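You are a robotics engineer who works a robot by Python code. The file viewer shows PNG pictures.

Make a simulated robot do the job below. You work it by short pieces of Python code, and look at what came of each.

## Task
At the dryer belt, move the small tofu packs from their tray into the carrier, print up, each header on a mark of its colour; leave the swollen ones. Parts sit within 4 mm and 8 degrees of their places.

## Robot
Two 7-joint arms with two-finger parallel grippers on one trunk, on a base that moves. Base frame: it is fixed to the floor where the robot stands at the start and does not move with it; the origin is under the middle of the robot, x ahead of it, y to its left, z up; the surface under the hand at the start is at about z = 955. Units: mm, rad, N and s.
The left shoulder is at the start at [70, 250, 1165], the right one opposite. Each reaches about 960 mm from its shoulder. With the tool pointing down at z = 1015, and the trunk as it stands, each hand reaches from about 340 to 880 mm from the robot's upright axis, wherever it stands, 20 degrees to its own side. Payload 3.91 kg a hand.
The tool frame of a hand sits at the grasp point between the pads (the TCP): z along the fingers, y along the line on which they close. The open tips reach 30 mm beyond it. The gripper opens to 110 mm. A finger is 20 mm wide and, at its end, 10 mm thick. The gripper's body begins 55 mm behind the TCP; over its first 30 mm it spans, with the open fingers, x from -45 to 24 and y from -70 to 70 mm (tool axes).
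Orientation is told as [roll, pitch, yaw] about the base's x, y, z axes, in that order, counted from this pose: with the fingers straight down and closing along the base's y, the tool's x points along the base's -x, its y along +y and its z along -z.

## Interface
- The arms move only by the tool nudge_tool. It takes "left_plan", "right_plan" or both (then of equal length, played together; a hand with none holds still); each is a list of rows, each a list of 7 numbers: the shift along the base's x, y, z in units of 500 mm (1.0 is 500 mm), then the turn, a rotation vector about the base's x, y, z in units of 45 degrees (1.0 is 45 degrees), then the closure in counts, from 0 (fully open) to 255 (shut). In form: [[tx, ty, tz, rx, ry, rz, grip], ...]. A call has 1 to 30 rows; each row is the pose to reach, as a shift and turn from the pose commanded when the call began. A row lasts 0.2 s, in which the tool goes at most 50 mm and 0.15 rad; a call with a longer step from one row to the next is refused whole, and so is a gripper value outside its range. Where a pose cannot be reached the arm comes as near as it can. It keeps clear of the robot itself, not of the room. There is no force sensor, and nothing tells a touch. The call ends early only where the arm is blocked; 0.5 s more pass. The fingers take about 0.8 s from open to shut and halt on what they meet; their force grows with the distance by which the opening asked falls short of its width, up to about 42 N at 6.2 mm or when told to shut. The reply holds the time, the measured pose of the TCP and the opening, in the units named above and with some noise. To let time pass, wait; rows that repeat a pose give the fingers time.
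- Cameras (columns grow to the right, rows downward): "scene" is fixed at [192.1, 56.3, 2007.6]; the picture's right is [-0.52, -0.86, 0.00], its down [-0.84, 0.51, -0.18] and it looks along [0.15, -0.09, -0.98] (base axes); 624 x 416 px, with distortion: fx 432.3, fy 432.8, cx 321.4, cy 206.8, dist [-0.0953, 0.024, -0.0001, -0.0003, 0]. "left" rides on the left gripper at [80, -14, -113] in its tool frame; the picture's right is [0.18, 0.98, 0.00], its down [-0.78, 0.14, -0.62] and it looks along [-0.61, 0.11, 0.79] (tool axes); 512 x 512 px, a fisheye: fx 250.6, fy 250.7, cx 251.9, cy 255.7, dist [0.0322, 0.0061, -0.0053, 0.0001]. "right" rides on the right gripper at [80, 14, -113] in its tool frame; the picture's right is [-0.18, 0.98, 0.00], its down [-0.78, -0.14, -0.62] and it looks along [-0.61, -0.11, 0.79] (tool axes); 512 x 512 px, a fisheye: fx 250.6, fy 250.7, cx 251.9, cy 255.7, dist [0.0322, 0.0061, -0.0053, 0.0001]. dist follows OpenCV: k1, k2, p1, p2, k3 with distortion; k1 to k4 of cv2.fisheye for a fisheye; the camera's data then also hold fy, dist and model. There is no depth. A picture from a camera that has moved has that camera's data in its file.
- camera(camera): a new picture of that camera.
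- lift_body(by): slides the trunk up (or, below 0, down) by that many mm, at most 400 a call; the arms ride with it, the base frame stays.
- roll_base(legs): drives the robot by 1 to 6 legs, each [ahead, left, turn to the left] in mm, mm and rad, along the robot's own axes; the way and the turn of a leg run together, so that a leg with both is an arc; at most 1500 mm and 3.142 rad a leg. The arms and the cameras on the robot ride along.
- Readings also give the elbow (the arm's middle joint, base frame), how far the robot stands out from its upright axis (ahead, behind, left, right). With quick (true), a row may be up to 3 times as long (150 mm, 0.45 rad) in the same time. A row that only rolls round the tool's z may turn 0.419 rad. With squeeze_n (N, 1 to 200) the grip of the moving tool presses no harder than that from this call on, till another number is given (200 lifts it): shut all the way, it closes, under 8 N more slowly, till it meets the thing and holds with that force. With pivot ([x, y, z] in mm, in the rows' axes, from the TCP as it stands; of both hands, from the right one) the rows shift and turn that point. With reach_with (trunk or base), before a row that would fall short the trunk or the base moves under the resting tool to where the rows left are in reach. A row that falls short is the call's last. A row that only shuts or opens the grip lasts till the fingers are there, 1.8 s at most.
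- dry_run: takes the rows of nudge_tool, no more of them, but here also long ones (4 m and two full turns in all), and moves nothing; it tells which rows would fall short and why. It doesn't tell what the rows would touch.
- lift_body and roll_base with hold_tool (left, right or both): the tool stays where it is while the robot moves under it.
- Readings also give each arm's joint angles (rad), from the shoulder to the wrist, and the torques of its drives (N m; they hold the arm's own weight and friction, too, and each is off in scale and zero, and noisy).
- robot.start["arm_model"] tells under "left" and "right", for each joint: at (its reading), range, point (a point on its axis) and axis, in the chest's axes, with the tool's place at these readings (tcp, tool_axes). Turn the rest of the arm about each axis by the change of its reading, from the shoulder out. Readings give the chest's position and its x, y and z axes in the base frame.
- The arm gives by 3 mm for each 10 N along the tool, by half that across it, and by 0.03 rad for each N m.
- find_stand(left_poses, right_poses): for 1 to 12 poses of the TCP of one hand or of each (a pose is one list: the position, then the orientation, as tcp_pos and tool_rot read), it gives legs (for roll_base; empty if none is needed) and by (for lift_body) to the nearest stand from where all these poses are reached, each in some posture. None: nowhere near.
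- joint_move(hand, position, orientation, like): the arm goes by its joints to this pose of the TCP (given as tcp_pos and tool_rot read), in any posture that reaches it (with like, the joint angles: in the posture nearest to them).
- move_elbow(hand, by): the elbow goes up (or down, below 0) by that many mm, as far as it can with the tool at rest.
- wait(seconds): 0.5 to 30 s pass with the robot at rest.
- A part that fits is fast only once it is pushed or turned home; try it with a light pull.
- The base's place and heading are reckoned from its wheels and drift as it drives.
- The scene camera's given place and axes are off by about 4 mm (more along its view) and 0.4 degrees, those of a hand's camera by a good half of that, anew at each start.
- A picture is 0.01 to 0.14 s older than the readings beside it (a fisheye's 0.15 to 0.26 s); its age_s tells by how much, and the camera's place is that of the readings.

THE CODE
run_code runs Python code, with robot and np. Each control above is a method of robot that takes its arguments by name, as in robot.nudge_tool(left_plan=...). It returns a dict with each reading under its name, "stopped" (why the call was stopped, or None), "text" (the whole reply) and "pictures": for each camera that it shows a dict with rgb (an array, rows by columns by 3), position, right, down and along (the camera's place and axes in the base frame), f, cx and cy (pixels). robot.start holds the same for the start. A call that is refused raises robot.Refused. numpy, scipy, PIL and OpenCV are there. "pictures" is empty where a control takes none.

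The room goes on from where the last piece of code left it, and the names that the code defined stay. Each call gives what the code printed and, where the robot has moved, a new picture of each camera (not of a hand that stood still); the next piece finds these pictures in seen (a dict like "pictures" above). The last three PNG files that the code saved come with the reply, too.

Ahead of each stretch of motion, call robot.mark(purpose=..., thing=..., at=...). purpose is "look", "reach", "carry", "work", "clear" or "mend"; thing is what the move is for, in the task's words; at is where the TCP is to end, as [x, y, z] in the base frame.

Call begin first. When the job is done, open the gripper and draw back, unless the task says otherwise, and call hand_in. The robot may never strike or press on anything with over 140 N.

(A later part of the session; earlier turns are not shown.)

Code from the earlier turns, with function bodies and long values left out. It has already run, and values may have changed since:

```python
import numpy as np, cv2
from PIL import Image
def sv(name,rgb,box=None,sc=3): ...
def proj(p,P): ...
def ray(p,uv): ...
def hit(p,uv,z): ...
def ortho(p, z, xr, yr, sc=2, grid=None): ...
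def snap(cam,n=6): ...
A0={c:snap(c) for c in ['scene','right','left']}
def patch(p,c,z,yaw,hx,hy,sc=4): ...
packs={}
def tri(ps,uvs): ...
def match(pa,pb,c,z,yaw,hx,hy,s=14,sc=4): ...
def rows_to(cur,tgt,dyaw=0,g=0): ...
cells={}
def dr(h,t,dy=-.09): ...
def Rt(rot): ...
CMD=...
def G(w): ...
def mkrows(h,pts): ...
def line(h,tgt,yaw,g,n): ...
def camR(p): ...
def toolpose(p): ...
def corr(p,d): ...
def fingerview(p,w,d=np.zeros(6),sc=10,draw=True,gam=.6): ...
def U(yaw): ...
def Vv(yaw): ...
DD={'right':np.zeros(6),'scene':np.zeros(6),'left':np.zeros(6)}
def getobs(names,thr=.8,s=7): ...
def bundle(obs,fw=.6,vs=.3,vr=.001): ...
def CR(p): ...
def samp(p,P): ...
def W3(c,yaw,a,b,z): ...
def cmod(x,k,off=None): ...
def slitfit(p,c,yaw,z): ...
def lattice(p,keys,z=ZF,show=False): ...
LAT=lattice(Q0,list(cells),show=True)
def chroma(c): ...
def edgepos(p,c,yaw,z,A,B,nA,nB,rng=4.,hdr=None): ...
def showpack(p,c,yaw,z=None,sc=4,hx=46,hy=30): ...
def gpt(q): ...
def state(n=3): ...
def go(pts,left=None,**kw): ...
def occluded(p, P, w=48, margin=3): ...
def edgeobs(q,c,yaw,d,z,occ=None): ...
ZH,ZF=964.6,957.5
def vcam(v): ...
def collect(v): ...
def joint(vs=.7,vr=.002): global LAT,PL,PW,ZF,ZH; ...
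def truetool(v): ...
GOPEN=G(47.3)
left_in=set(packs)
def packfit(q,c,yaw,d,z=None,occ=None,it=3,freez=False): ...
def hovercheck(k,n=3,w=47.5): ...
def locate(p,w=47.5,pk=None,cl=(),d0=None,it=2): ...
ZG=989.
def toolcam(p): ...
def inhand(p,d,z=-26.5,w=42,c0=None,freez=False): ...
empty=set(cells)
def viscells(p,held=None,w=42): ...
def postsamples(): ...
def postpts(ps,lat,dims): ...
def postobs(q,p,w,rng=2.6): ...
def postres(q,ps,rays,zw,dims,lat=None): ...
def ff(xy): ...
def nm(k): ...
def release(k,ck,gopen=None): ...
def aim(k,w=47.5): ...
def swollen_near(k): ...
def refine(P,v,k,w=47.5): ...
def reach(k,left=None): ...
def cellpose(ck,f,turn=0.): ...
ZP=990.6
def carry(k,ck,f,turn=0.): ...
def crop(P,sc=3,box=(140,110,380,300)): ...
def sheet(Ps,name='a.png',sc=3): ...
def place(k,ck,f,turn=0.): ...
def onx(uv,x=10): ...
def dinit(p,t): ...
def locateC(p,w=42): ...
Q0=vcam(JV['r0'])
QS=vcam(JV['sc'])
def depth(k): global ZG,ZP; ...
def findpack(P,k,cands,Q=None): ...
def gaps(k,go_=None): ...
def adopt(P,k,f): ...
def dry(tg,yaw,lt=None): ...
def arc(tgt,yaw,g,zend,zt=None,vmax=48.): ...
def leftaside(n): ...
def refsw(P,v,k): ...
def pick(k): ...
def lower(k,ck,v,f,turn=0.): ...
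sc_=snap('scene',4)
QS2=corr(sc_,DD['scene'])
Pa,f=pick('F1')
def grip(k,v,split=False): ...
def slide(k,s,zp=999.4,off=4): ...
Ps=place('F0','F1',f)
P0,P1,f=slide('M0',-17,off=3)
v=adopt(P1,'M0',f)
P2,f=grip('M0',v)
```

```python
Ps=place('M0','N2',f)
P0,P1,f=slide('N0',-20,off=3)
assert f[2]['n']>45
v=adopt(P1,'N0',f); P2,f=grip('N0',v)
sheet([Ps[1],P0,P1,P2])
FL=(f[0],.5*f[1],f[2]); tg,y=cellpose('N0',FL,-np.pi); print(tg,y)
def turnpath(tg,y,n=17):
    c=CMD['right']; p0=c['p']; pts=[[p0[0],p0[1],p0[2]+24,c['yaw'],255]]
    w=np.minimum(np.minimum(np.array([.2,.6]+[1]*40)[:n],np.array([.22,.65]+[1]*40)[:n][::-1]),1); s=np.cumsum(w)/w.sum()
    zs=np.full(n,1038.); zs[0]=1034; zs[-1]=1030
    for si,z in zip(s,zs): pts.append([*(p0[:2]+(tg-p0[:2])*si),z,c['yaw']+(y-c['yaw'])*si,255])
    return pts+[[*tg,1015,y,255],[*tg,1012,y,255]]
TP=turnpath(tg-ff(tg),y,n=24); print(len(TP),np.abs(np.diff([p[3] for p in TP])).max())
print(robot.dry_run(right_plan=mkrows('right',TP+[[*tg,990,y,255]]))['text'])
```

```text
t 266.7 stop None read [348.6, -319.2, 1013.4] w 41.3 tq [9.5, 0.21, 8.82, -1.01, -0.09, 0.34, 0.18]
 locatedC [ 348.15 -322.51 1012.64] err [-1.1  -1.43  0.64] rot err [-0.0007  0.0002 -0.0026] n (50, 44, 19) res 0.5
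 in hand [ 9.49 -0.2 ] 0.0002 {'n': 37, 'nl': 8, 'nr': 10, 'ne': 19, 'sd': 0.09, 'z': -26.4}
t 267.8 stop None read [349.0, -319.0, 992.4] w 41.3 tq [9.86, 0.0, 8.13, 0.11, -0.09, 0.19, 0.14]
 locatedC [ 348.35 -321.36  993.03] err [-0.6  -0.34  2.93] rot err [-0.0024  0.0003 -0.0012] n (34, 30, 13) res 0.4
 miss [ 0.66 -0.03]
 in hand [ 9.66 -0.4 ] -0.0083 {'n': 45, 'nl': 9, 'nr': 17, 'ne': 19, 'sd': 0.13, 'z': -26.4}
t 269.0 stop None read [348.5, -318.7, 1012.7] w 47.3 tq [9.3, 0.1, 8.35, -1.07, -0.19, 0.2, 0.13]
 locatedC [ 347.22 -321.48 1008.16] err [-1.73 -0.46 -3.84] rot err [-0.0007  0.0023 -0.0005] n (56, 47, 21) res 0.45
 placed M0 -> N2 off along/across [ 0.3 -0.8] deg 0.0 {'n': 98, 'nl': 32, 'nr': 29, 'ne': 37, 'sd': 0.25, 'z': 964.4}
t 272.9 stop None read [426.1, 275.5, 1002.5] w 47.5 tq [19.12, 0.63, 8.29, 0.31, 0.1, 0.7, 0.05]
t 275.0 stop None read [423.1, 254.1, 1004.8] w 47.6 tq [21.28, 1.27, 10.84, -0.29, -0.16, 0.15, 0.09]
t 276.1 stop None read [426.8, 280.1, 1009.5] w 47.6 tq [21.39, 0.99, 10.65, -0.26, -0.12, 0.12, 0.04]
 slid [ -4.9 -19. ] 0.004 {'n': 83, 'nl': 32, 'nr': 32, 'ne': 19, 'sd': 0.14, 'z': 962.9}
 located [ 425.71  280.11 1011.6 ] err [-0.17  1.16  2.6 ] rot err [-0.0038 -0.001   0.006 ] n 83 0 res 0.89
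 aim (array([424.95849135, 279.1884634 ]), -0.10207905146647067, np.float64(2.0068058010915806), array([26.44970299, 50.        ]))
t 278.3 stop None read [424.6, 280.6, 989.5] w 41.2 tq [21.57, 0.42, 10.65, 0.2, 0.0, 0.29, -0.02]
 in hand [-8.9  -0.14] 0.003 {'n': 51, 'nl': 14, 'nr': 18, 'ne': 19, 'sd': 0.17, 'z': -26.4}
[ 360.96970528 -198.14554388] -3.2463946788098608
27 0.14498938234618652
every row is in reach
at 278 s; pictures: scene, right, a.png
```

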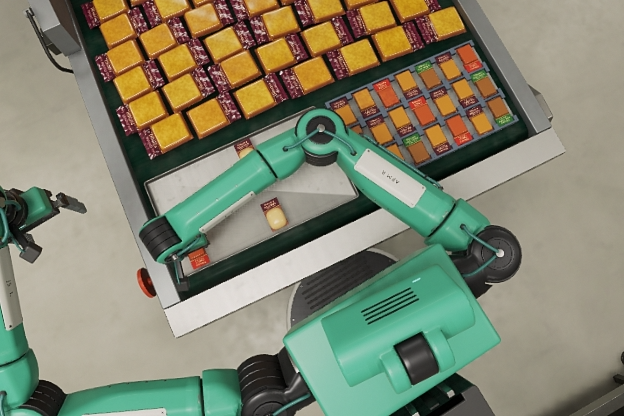

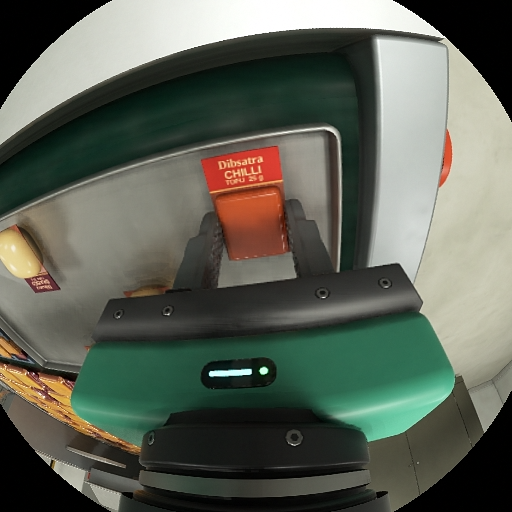

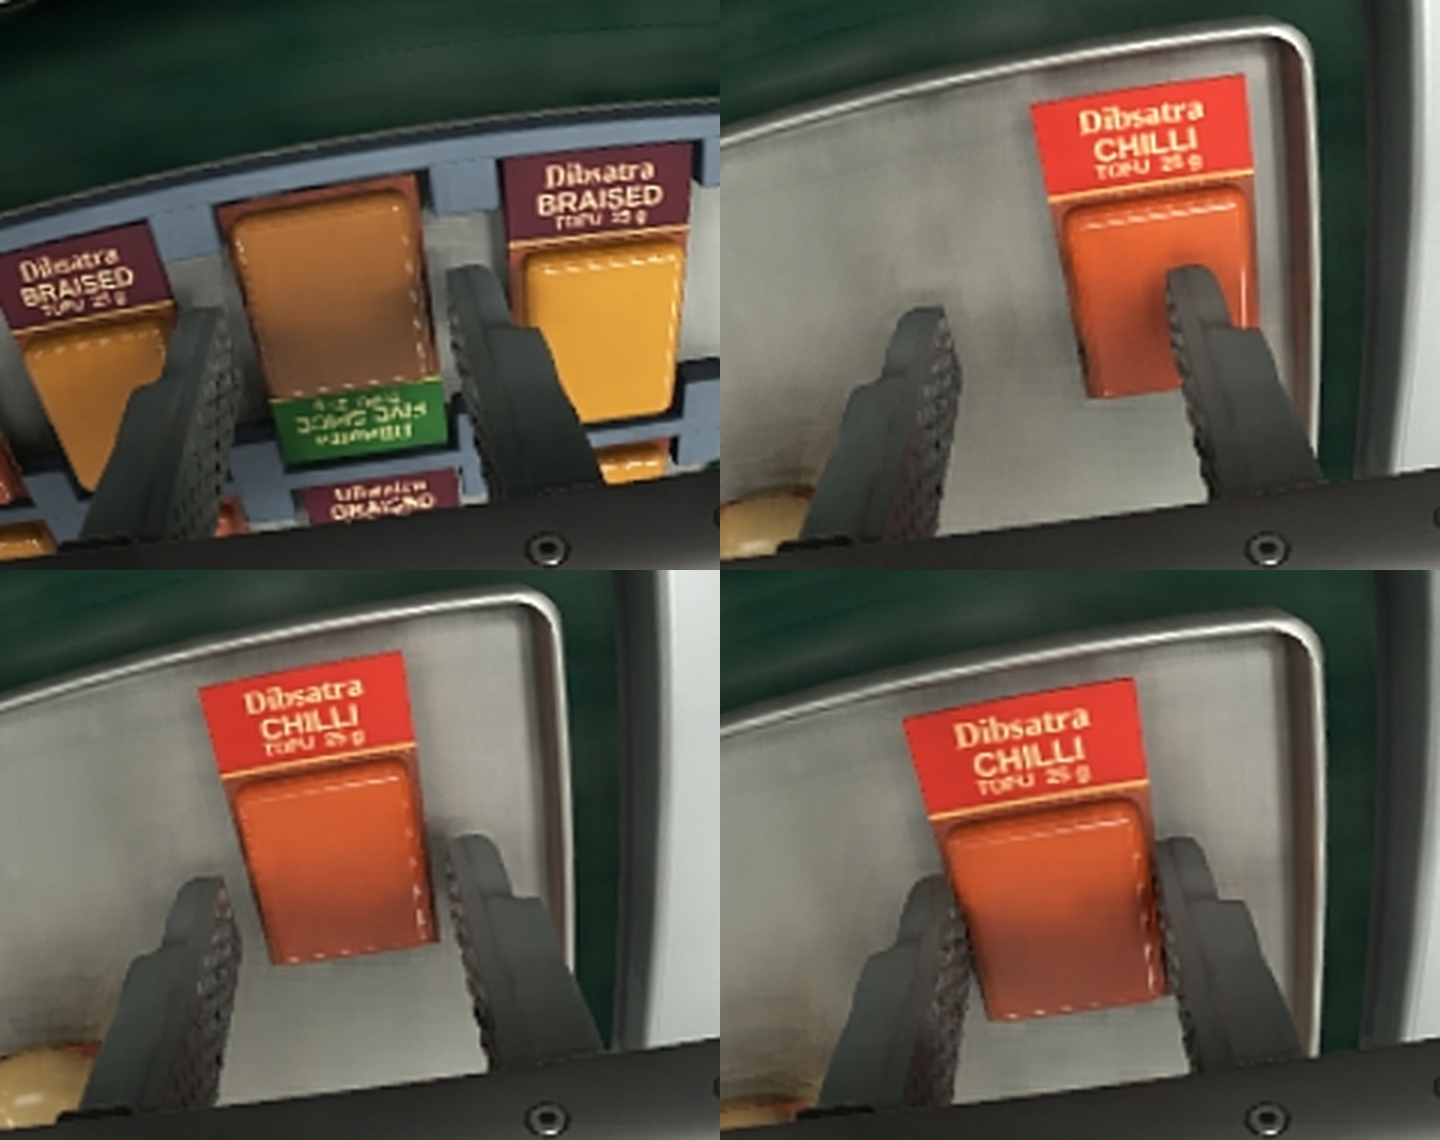

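```python
robot.mark(purpose='carry',thing=nm('N0'),at=[*map(float,tg),ZP])
r=go(TP); print(r['right_tool_rot'],r['right_joint angles'])
P=snap('right',3); v=locateC(P); f2=inhand(P,-1,FL[2]['z'],c0=FL[0])
print('camera-derived',toolpose(P)[0]-CMD['right']['p'],'yaw err',(v['e'][2]-y+np.pi)%(2*np.pi)-np.pi,'want',tg,'is',v['t'])
sv('a.png',P['rgb'],(100,60,420,300),4)
```

```text
t 284.1 stop None read [361.6, -197.8, 1012.4] w 41.2 tq [16.17, -0.98, 8.51, -0.69, -0.1, 0.25, -0.02]
[0.003, -0.001, 3.038] [1.745, 0.96, -1.635, 2.464, -1.447, 1.545, 1.604]
 locatedC [ 363.91 -200.16 1012.55] err [ 1.96 -1.9   0.55] rot err [ 0.0052 -0.004   6.284 ] n (70, 47, 21) res 0.32
 in hand [-9.67 -0.34] -0.0069 {'n': 50, 'nl': 14, 'nr': 17, 'ne': 19, 'sd': 0.3, 'z': -26.4}
camera-derived [-1.60331045 -0.26499541  0.17790813] yaw err 0.0008262685849160789 want [ 360.96970528 -198.14554388] is [ 363.91010692 -200.16491095 1012.54892794]
at 284 s; pictures: scene, right, a.png
```

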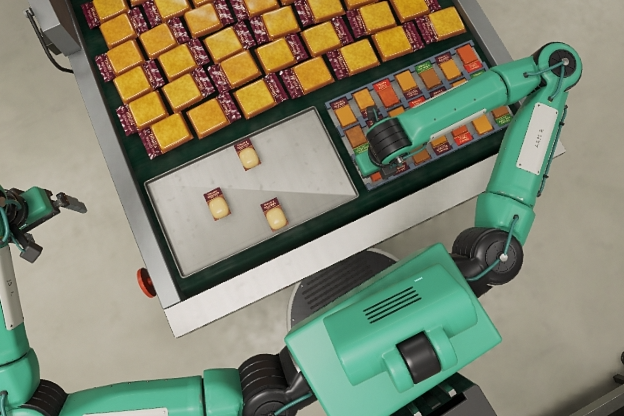

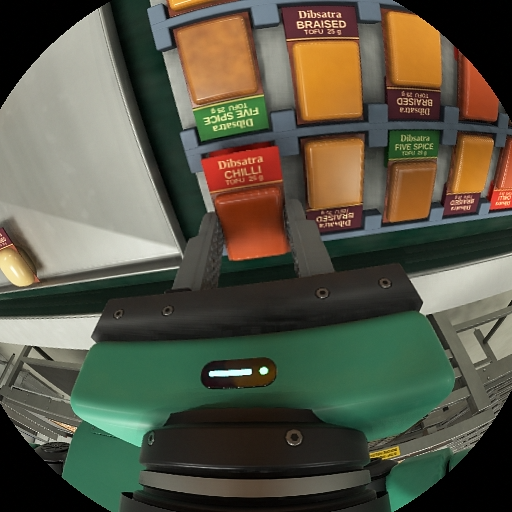

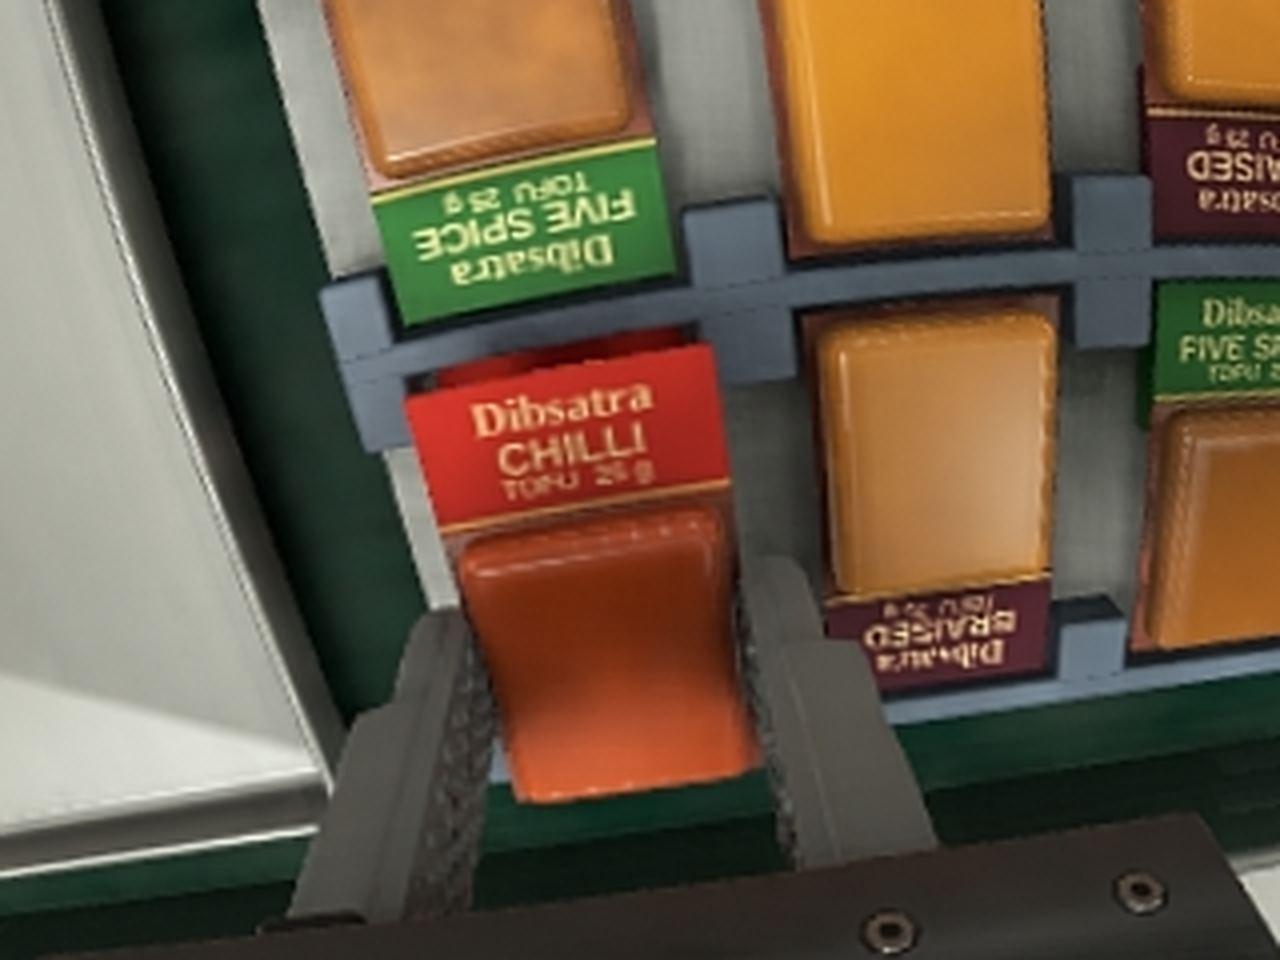

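```python
vv=dict(v); vv['t']=v['t']+np.array([0,-.5,0])
P,v=lower('N0','N0',vv,FL,-np.pi)
sv('a.png',P['rgb'],(140,110,380,300),5)
```

```text
t 285.1 stop None read [358.0, -196.7, 990.9] w 41.2 tq [15.83, -1.71, 8.74, -0.62, -0.05, 0.27, 0.11]
 locatedC [ 361.06 -198.85  991.33] err [ 2.04 -2.    1.23] rot err [ 0.0076 -0.0008  6.2858] n (71, 44, 18) res 0.4
 miss [ 0.09 -0.7 ]
 in hand [-9.17 -0.45] -0.0106 {'n': 50, 'nl': 14, 'nr': 17, 'ne': 19, 'sd': 0.14, 'z': -26.4}
at 285 s; pictures: scene, right, a.png
```

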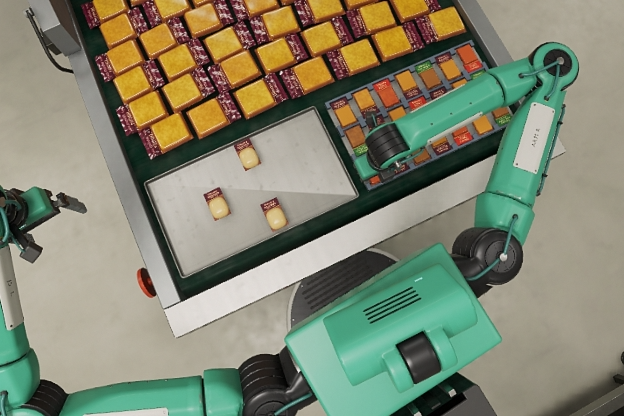

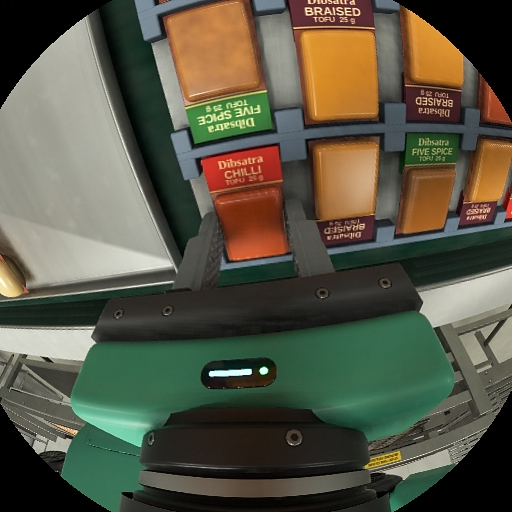

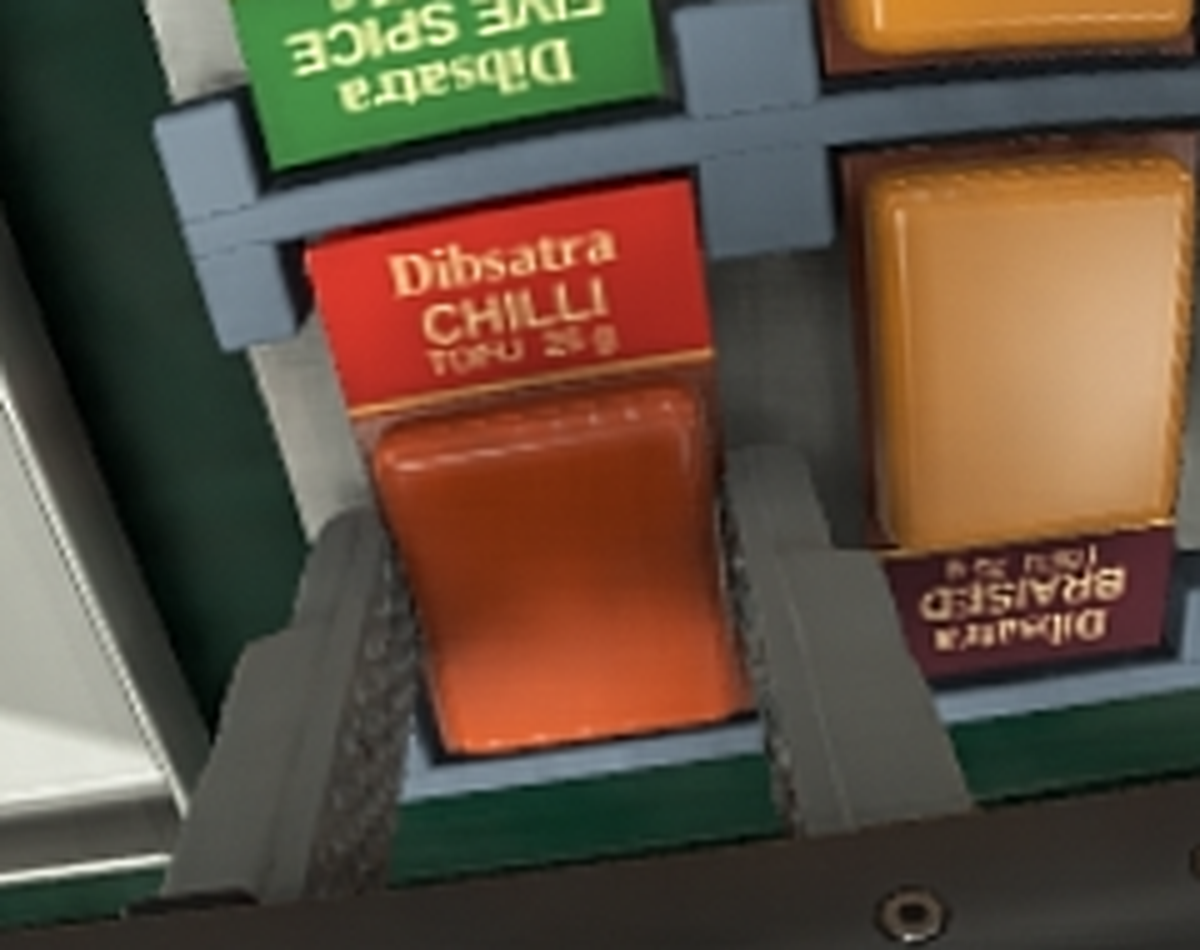

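```python
c=CMD['right']; p=c['p'].copy(); y=c['yaw']; end=np.array([450,-390,1210.])
pts=[[*p,y,GOPEN],[p[0],p[1],999,y,GOPEN],[p[0],p[1],1022,y,GOPEN]]
p1=np.array([p[0],p[1],1022.])
for a,b in [(.04,.19),(.15,.39),(.31,.56),(.49,.71),(.68,.84),(.86,.94),(.97,.99),(1,1)]:
    pts.append([*(p1[:2]+(end[:2]-p1[:2])*a),p1[2]+(end[2]-p1[2])*b,y,GOPEN*(1-b)])
print(np.round(np.linalg.norm(np.diff(np.array(pts)[:,:3],axis=0),axis=1)))
d=robot.dry_run(right_plan=mkrows('right',pts))['text']; print(d)
assert 'every row' in d
robot.mark(purpose='clear',thing=nm('N0'),at=end.tolist())
r=go(pts); empty.discard('N0')
PF=snap('right',5); v=locateC(PF,110); Q=vcam(v)
Image.fromarray(patch(Q,LAT[:2],964,LAT[2],145,235,3.2)[0]).save('a.png')
for k in sorted(cells):
    q=cells[k]; f=packfit(Q,q['c'],q['yaw'],q['d'],z=963.6,occ=lambda X:occluded(PF,X,110,1))
    print(k,q['col'],q['d'],np.round([(f[0]-q['c'])@U(q['yaw']),(f[0]-q['c'])@Vv(q['yaw'])],1),round(np.degrees(f[1]-q['yaw']),1),f[2]['n'])
SF=snap('scene',4)
Image.fromarray(np.vstack([ortho(corr(s_,DD['scene']),965,(270,800),(-680,400),1.1) for s_ in (A0['scene'],SF)])).save('b.png')
Image.fromarray(patch(Q0,LAT[:2],958,LAT[2],145,235,3.2)[0]).save('c.png')
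```

```text
[ 9. 23. 37. 44. 47. 48. 47. 43. 25.  7.]
every row is in reach
t 288.6 stop None read [451.2, -388.9, 1209.8] w 109.4 tq [13.46, -6.83, 9.13, -1.73, -0.04, 0.18, 0.12]
 locatedC [ 452.19 -392.45 1210.13] err [ 2.19 -2.45  0.13] rot err [ 0.0047 -0.0013  6.2799] n (281, 212, 107) res 0.56
F0 p 1 [-0.8  0.8] -1.3 77
F1 p -1 [-0.3  0. ] 0.4 78
F2 r 1 [0. 1.] -0.5 102
F3 p -1 [0.2 0. ] -0.4 101
F4 g 1 [ 0.1 -0.2] 0.2 102
F5 p 1 [0.  0.2] 0.7 68
F6 r -1 [-0.8 -1.5] -1.2 74
M0 g -1 [0.1 1.9] 1.8 77
M1 p 1 [-1.   0.5] -1.5 59
M2 p -1 [-1.   1.4] 0.5 102
M3 r 1 [0.4 0.8] -0.4 83
M4 p 1 [-1.  0.] -1.0 81
M5 p -1 [-0.3 -1.5] -1.7 75
M6 g 1 [ 0.2 -0.2] 0.6 59
N0 r 1 [0.7 0.1] -0.0 35
N1 p -1 [-0.8  0.6] 0.2 75
N2 g 1 [ 0.2 -0.2] -0.4 83
N3 p -1 [0.3 0.9] 0.2 102
N4 r -1 [-0.7  0.2] -0.4 102
N5 p 1 [-1.5  0. ] -0.1 58
N6 g -1 [-1.3 -0.3] -0.7 55
at 289 s; pictures: scene, right, a.png, b.png, c.png
```

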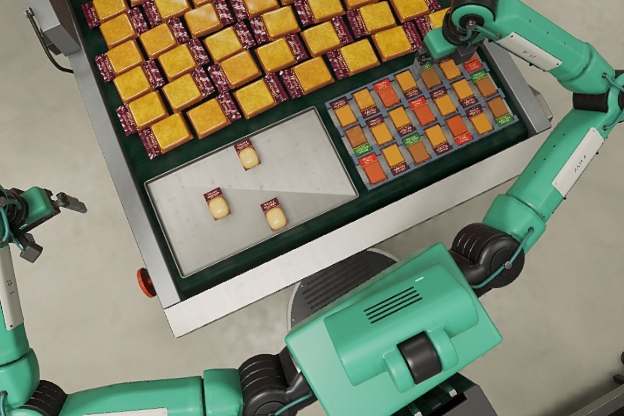

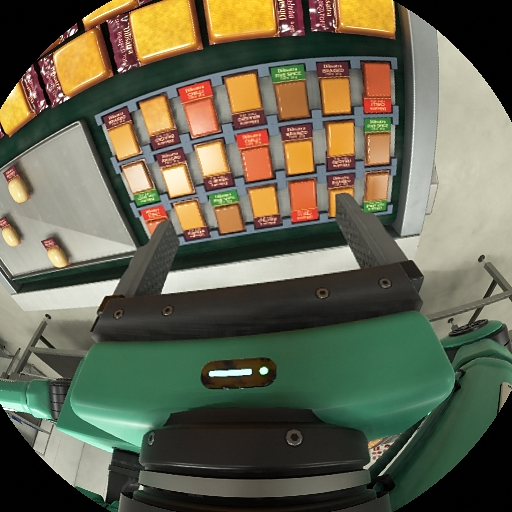

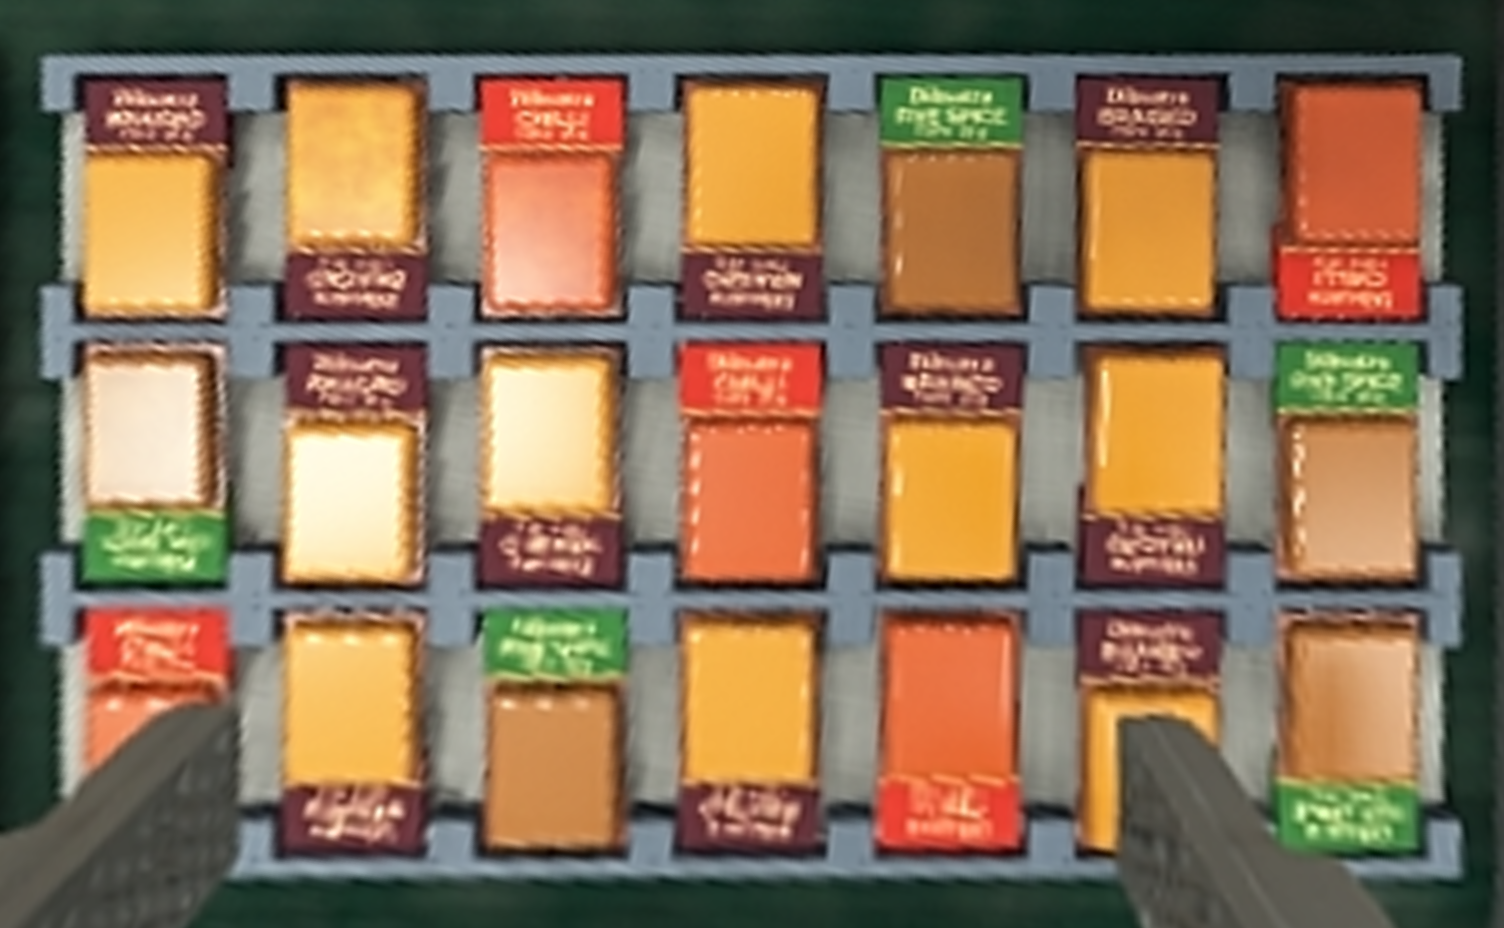

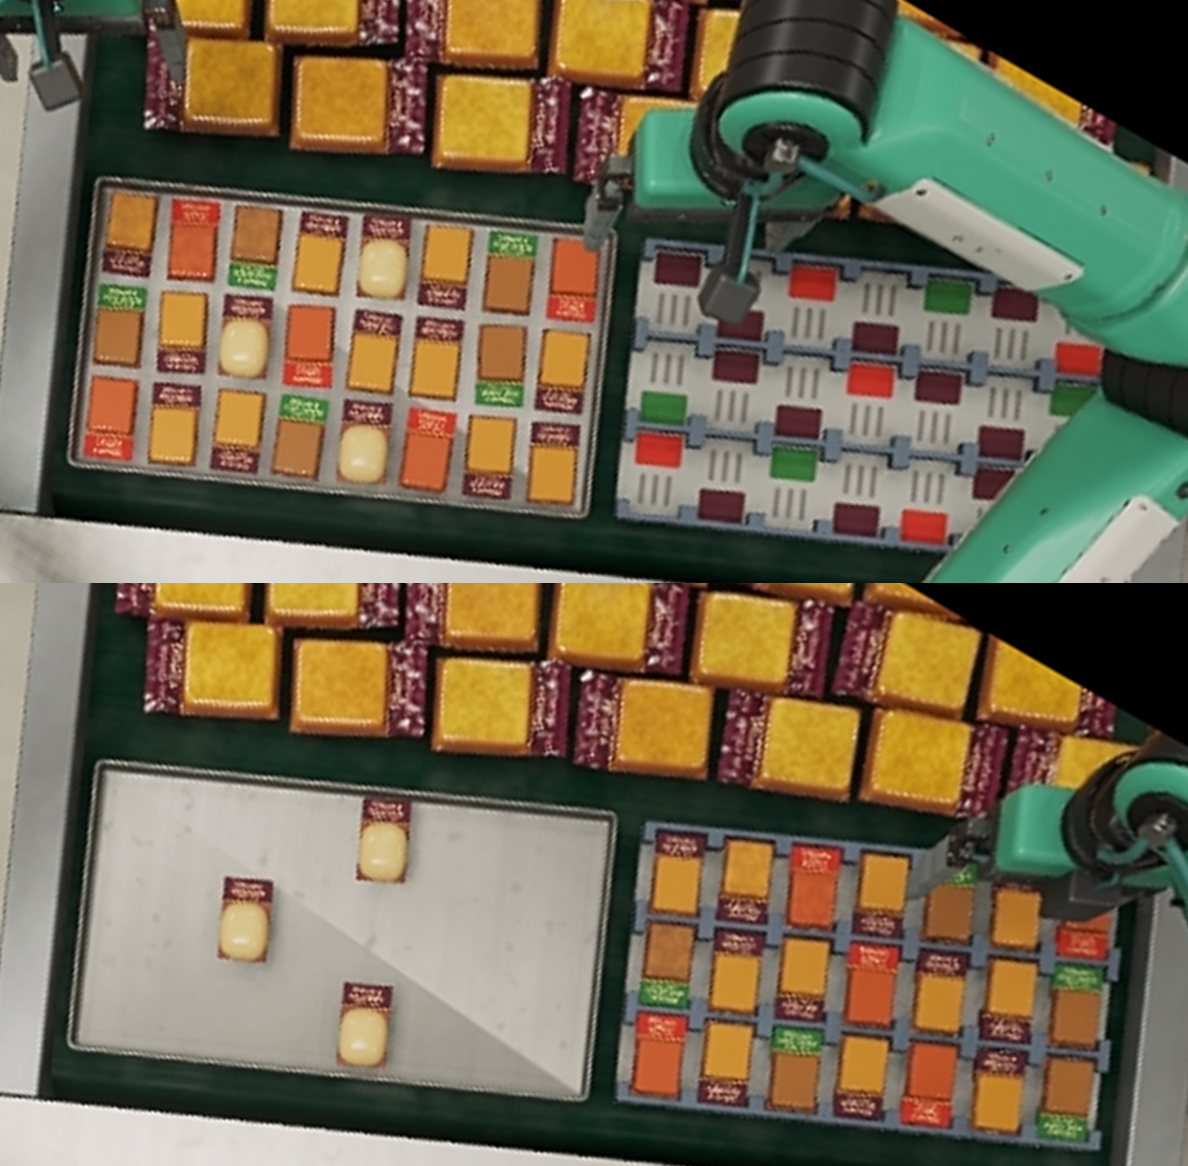

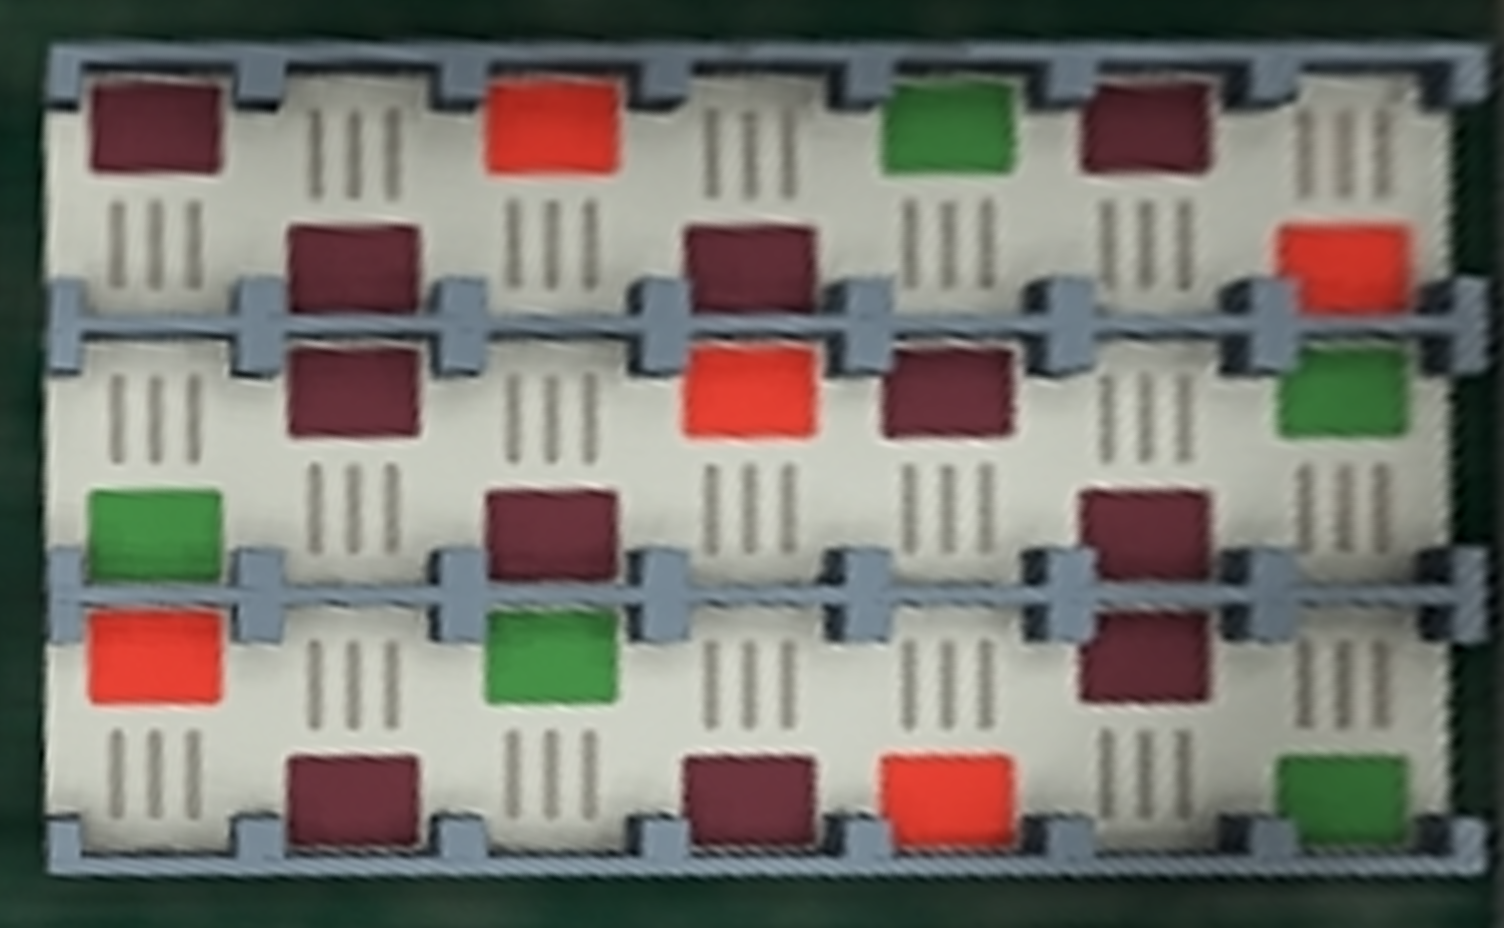

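Request:
hand_in()

```text
Handed in.
```

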